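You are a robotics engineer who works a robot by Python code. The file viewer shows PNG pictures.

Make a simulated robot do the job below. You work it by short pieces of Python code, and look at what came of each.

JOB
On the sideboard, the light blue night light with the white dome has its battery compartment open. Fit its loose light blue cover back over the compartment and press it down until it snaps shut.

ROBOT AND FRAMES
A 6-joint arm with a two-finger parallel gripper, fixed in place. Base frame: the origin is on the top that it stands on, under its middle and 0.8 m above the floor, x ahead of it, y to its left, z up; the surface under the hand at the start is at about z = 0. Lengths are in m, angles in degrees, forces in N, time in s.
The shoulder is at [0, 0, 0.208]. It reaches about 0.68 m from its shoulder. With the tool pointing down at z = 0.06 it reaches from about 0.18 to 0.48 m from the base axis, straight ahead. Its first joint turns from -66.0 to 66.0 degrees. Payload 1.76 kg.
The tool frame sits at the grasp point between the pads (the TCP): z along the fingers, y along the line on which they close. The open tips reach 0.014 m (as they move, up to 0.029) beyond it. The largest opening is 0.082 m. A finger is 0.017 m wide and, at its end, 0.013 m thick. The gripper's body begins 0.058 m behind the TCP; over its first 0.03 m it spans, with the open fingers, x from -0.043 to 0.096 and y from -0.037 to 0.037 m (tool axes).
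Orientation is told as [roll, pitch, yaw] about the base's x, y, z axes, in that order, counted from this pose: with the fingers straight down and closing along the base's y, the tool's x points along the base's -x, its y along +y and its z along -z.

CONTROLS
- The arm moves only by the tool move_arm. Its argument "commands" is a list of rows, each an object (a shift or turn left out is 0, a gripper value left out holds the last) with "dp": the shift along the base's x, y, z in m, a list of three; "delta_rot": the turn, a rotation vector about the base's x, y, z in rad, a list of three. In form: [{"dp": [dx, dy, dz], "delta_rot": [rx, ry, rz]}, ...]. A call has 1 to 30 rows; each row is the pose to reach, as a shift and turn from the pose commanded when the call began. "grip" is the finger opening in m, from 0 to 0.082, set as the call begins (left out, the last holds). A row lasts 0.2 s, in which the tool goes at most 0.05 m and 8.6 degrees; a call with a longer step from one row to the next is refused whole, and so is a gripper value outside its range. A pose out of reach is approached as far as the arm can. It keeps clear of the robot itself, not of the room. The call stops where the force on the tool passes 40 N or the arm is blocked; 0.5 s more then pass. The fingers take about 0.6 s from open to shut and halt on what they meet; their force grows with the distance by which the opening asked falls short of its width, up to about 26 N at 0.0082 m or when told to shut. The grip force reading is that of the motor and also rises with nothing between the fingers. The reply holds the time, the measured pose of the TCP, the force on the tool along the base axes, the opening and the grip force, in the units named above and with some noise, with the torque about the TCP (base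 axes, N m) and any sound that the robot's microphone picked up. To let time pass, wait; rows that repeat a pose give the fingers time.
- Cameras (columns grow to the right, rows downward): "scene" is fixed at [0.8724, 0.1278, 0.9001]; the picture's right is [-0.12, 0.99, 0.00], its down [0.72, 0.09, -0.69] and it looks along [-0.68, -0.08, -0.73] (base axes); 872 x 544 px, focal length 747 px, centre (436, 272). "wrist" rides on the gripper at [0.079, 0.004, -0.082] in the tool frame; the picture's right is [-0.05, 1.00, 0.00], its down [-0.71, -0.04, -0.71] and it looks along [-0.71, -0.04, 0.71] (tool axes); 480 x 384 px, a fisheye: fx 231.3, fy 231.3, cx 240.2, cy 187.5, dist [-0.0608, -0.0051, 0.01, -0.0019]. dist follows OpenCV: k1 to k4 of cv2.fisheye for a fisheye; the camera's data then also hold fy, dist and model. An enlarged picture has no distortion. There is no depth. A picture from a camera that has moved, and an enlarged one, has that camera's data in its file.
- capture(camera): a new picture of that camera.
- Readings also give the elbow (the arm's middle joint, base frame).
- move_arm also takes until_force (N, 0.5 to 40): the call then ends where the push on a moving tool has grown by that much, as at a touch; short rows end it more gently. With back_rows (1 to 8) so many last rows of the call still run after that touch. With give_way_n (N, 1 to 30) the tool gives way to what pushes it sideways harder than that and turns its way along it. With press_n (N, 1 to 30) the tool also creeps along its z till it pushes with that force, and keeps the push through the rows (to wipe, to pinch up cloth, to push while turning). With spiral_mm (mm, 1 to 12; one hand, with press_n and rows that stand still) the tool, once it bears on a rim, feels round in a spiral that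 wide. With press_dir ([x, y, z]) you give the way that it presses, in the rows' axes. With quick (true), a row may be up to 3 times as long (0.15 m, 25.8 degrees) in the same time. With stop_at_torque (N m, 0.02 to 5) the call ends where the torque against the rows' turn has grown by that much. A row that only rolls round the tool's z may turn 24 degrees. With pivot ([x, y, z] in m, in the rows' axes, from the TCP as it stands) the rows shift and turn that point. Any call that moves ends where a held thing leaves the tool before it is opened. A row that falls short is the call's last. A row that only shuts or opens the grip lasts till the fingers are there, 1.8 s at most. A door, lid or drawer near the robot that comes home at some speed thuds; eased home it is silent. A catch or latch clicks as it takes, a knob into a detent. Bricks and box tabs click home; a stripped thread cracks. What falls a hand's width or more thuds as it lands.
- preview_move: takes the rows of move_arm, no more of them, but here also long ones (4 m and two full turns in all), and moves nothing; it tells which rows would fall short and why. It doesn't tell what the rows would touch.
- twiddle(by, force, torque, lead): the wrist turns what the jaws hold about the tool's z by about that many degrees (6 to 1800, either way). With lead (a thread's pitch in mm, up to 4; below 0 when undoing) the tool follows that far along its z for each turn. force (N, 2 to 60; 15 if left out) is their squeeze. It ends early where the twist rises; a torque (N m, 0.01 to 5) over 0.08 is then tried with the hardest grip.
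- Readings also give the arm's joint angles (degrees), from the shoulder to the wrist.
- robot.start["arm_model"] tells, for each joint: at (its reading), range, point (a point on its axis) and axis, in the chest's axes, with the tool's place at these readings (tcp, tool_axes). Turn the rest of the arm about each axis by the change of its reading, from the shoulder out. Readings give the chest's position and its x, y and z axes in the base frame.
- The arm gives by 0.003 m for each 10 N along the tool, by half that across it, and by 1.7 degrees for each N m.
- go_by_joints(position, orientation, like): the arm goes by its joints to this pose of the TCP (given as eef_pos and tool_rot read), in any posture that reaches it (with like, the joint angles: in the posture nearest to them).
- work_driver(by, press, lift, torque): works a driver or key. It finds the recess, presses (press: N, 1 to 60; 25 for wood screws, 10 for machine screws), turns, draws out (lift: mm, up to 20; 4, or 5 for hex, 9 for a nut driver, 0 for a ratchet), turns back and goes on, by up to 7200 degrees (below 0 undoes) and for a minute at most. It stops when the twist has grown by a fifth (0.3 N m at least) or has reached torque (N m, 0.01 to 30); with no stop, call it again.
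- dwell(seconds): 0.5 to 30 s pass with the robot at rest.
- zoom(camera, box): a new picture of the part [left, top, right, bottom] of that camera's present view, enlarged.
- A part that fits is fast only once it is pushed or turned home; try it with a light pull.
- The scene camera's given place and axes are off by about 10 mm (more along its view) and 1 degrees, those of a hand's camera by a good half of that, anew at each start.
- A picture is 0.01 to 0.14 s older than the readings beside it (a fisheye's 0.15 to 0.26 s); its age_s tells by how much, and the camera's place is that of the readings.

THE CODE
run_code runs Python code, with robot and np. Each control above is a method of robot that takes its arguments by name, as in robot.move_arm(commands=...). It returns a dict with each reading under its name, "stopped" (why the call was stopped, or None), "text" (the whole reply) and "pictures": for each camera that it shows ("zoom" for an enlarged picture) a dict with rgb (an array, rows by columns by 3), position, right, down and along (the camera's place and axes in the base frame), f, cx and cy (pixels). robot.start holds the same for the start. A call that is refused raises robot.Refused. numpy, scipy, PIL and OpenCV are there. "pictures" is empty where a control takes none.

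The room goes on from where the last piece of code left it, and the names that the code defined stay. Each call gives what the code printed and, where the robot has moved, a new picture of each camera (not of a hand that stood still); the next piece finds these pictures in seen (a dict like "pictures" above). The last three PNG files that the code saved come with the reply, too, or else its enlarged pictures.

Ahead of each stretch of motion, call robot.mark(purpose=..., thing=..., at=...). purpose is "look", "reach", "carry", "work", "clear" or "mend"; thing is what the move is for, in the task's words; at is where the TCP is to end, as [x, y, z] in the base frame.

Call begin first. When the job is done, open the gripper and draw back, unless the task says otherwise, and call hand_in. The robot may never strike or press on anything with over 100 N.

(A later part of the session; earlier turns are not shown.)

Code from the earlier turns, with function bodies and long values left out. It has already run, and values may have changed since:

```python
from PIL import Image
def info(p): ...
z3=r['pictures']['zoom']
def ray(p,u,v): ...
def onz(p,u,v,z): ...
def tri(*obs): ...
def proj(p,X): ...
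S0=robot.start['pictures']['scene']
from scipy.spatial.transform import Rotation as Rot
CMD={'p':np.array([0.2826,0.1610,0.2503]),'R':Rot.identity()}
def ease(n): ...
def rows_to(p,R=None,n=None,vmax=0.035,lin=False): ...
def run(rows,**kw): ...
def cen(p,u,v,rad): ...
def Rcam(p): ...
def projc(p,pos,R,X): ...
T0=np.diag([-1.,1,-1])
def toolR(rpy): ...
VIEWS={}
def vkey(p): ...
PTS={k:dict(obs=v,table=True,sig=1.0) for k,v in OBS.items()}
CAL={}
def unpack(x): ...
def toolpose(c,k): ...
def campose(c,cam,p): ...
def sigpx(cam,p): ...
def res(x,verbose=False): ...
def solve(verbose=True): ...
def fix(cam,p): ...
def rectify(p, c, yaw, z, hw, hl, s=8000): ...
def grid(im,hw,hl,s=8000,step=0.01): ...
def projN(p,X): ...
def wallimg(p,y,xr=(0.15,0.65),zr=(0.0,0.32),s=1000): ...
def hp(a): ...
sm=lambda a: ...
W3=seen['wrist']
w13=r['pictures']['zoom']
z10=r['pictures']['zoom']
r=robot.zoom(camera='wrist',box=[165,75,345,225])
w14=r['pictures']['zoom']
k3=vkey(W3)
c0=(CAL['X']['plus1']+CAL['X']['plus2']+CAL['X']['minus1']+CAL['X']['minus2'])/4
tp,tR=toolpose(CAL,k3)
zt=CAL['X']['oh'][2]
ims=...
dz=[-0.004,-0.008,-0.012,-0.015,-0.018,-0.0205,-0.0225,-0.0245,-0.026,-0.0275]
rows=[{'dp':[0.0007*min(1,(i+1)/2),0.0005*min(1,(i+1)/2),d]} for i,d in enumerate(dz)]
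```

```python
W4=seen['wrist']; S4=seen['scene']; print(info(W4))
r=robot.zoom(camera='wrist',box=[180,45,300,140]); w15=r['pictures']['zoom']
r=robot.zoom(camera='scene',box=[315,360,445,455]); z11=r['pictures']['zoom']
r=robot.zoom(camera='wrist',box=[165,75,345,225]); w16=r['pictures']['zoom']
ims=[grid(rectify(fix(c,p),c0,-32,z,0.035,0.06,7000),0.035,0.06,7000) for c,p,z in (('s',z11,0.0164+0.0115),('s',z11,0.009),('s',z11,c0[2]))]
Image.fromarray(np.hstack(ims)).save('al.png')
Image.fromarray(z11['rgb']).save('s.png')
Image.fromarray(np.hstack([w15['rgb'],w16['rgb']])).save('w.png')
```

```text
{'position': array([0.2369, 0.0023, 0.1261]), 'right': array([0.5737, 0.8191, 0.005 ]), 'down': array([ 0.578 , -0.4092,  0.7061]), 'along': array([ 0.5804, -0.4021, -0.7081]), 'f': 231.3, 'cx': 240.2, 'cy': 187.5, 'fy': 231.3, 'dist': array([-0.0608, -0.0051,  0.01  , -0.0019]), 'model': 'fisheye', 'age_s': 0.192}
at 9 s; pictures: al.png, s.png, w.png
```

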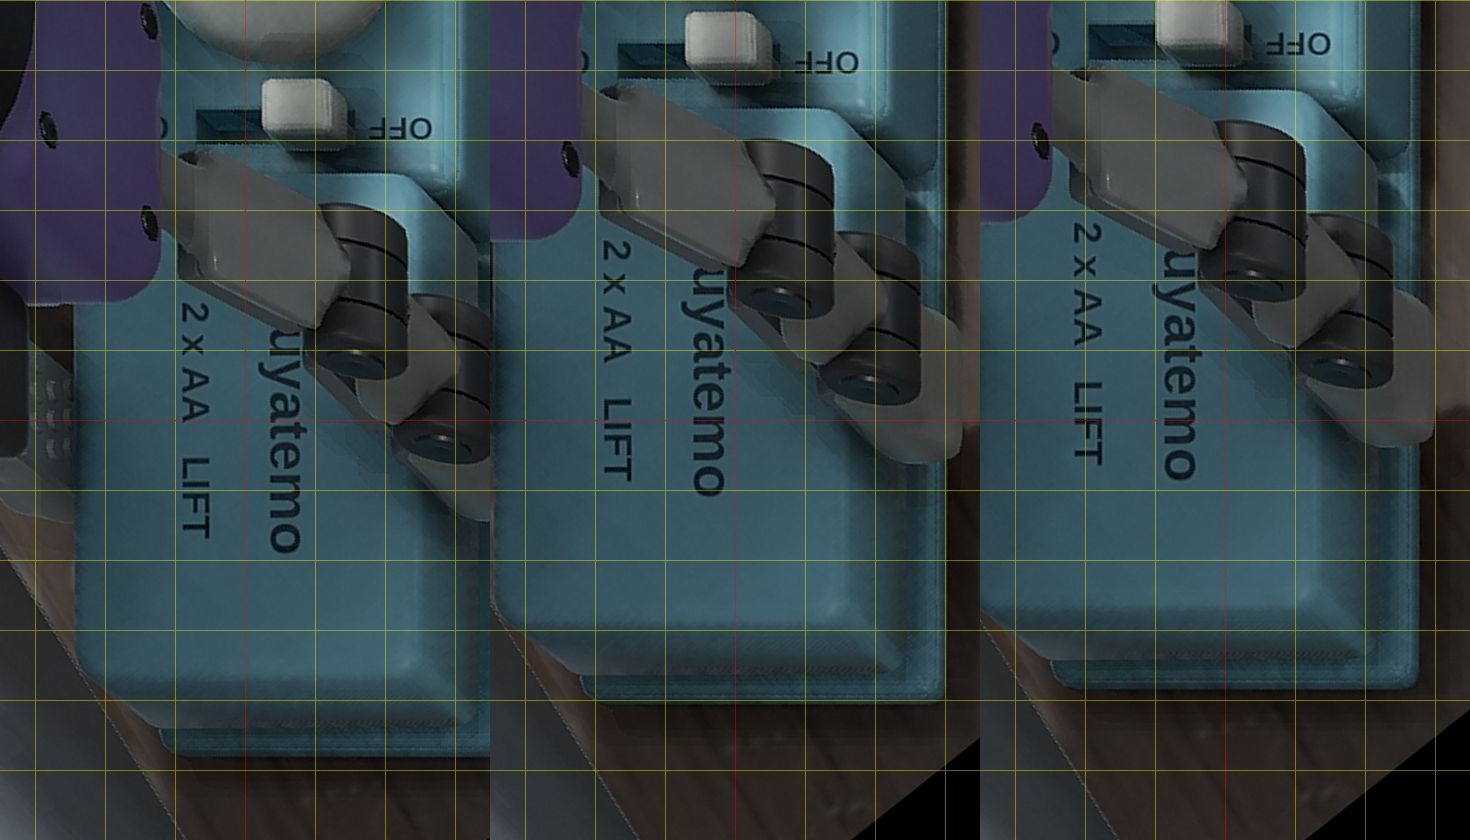

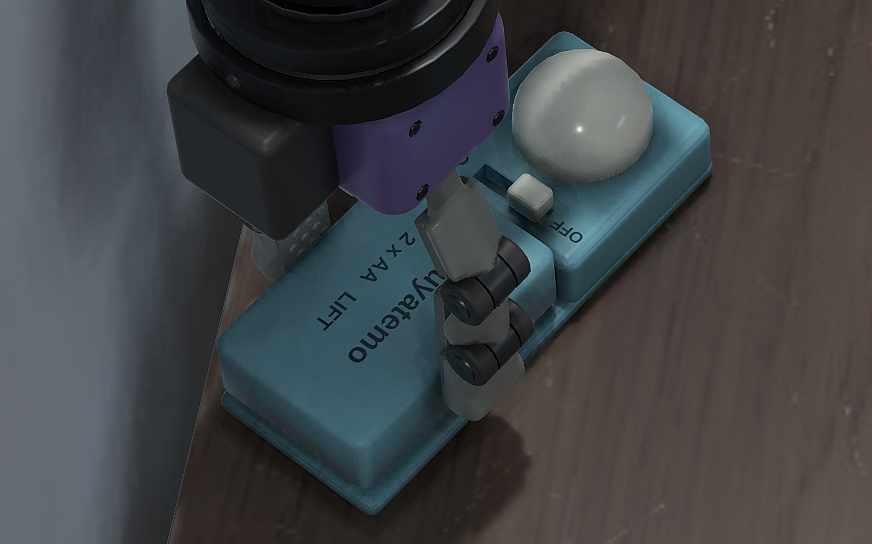

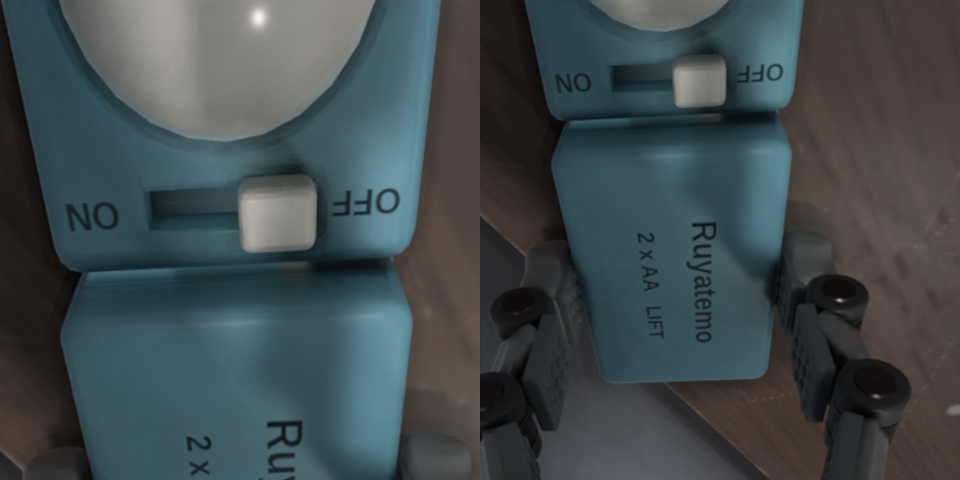

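```python
CMD['p']=np.array([0.3012,-0.0413,0.0435])
robot.mark(purpose='work',thing='light blue cover',at=[0.3012,-0.0413,0.038])
rows=[{'dp':[0,0,-0.0015*(i+1)]} for i in range(7)]
r6=run(rows,until_force=20)
```

```text
time: 11.1
eef_pos: [0.3018, -0.0411, 0.0383]
tool_rot: [0.3, -0.3, -32.0]
contact_force: [-3.0, -0.4, 11.4]
torque: [-0.13, -0.06, 0.01]
gripper_width: 0.0499
gripper_force: 25.0
joint angles: [7.8, 25.5, 0.0, 113.7, -0.1, 40.5, 24.3]
elbow: [0.1196, -0.0182, 0.4036]
joints allow a turn about the tool's z of: [140.0, -190.0]
chest position: [-0.0008, -0.0002, 0.2073]
chest axes: [[1.0, 0.0, 0.0001], [0.0, 1.0, 0.0], [-0.0001, 0.0, 1.0]]
heard: snap
CMD [ 0.3012 -0.0413  0.033 ] [  0.   0. -32.]
at 11 s; pictures: scene, wrist
```

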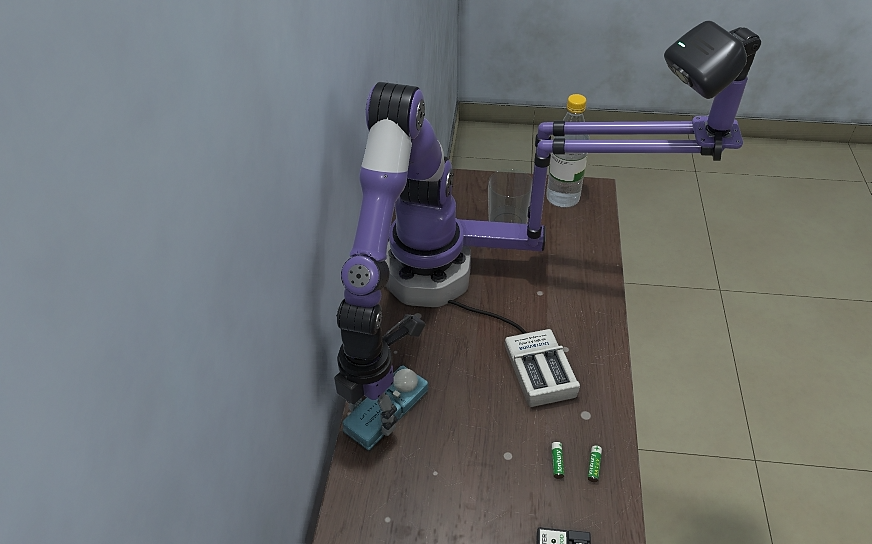

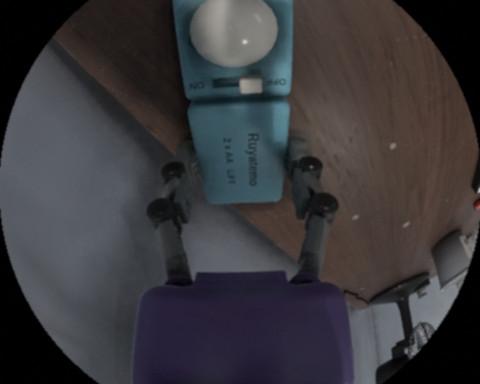

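```python
r=robot.zoom(camera='scene',box=[315,360,445,455]); z12=r['pictures']['zoom']
r=robot.zoom(camera='wrist',box=[165,65,325,215]); w17=r['pictures']['zoom']
```

```text
at 11 s; pictures: 042_zoom.png, 043_zoom.png
```

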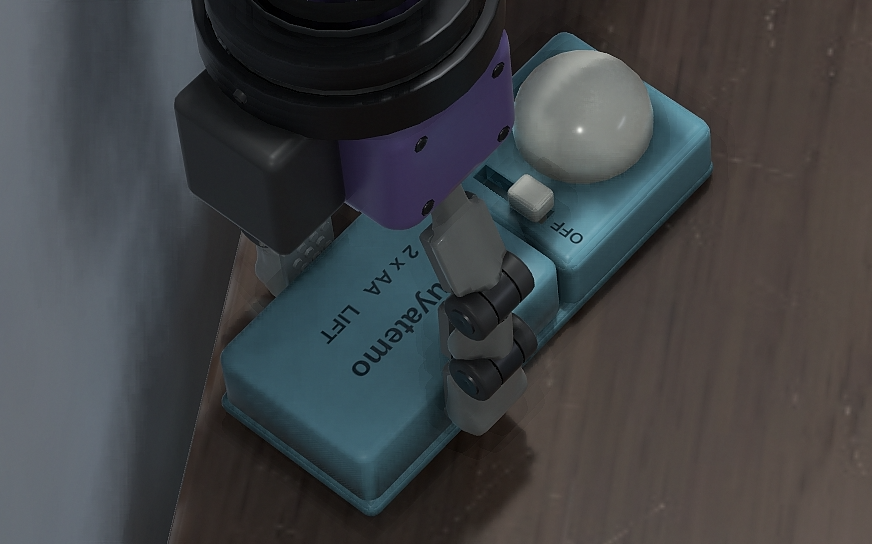

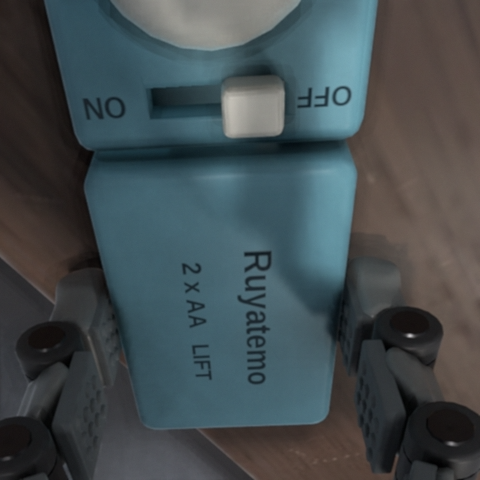

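```python
robot.mark(purpose='clear',thing='light blue cover',at=[0.30,0.05,0.17])
r7=run([{'dp':[0,0,0.004]}]*3,grip=0.060)
assert r7['gripper_width']>0.057
p0=CMD['p'].copy()
pts=[(0,0,0.005),(0,0,0.015),(0,0.0005,0.029),(0,0.006,0.046),(0,0.018,0.063),(0,0.032,0.078)]
r8=run([{'dp':list(p)} for p in pts])
r9=run(rows_to([0.30,0.05,0.17],n=4),grip=0.082)
r=robot.zoom(camera='scene',box=[315,360,445,455]); z13=r['pictures']['zoom']
```

```text
time: 11.8
eef_pos: [0.3021, -0.0411, 0.0384]
tool_rot: [-0.2, 0.1, -32.1]
contact_force: [-0.9, -0.1, 0.9]
mean force: [0.13, 0.38, 0.83]
torque: [0.0, -0.02, 0.02]
gripper_width: 0.06
gripper_force: 0.1
joint angles: [7.7, 25.8, 0.0, 113.2, 0.1, 41.1, 24.3]
elbow: [0.1222, -0.0168, 0.4058]
joints allow a turn about the tool's z of: [140.0, -190.0]
chest position: [-0.0008, -0.0002, 0.2073]
chest axes: [[1.0, 0.0, 0.0], [0.0, 1.0, 0.0], [0.0, 0.0, 1.0]]
CMD [ 0.3012 -0.0413  0.037 ] [  0.   0. -32.]
time: 13.5
eef_pos: [0.3022, -0.0093, 0.1161]
tool_rot: [-0.3, 0.1, -32.1]
contact_force: [0.6, 0.3, -0.2]
torque: [0.01, -0.03, 0.0]
gripper_width: 0.0606
gripper_force: 0.1
joint angles: [1.8, 14.1, 0.0, 108.9, 0.3, 57.2, 30.1]
elbow: [0.0793, -0.005, 0.4261]
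joints allow a turn about the tool's z of: [140.0, -200.0]
chest position: [-0.0008, -0.0002, 0.2073]
chest axes: [[1.0, 0.0, 0.0], [0.0, 1.0, 0.0], [0.0, 0.0, 1.0]]
CMD [ 0.3012 -0.0093  0.115 ] [  0.   0. -32.]
time: 14.6
eef_pos: [0.3006, 0.0508, 0.1694]
tool_rot: [-0.3, 0.0, -32.1]
contact_force: [0.0, -0.1, -0.2]
torque: [-0.01, -0.03, -0.01]
gripper_width: 0.0819
gripper_force: 0.0
joint angles: [-9.9, 9.6, 0.0, 101.4, 0.6, 69.2, 41.5]
elbow: [0.0612, 0.0117, 0.428]
joints allow a turn about the tool's z of: [130.0, -210.0]
chest position: [-0.0008, -0.0002, 0.2073]
chest axes: [[1.0, 0.0, 0.0], [0.0, 1.0, 0.0], [0.0, 0.0, 1.0]]
CMD [0.3  0.05 0.17] [  0.   0. -32.]
at 15 s; pictures: scene, wrist, 047_zoom.png
```

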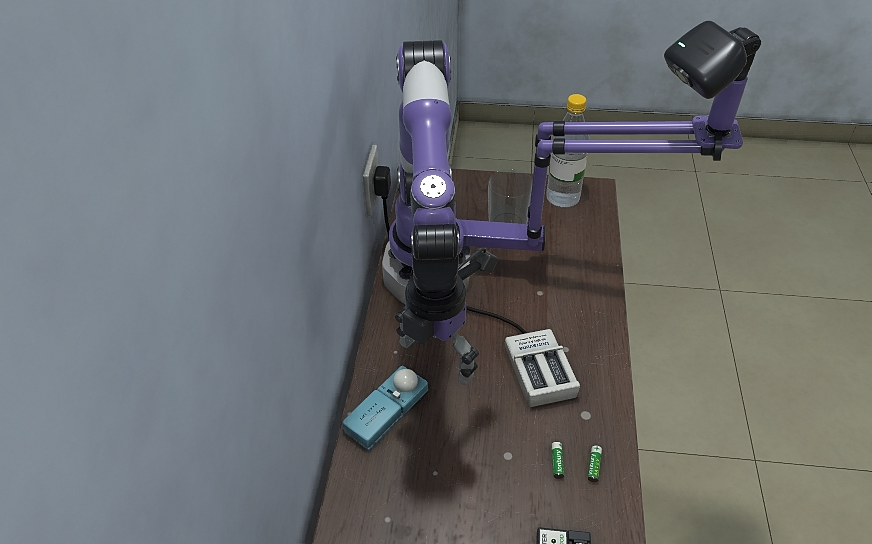

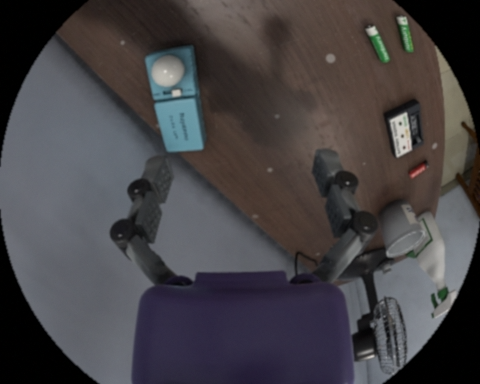

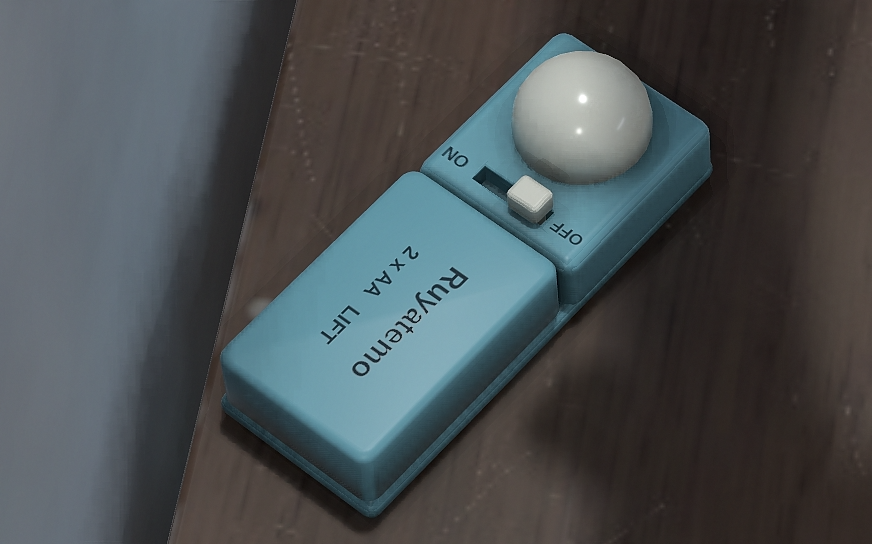

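Request:
hand_in()

```text
Handed in.
```

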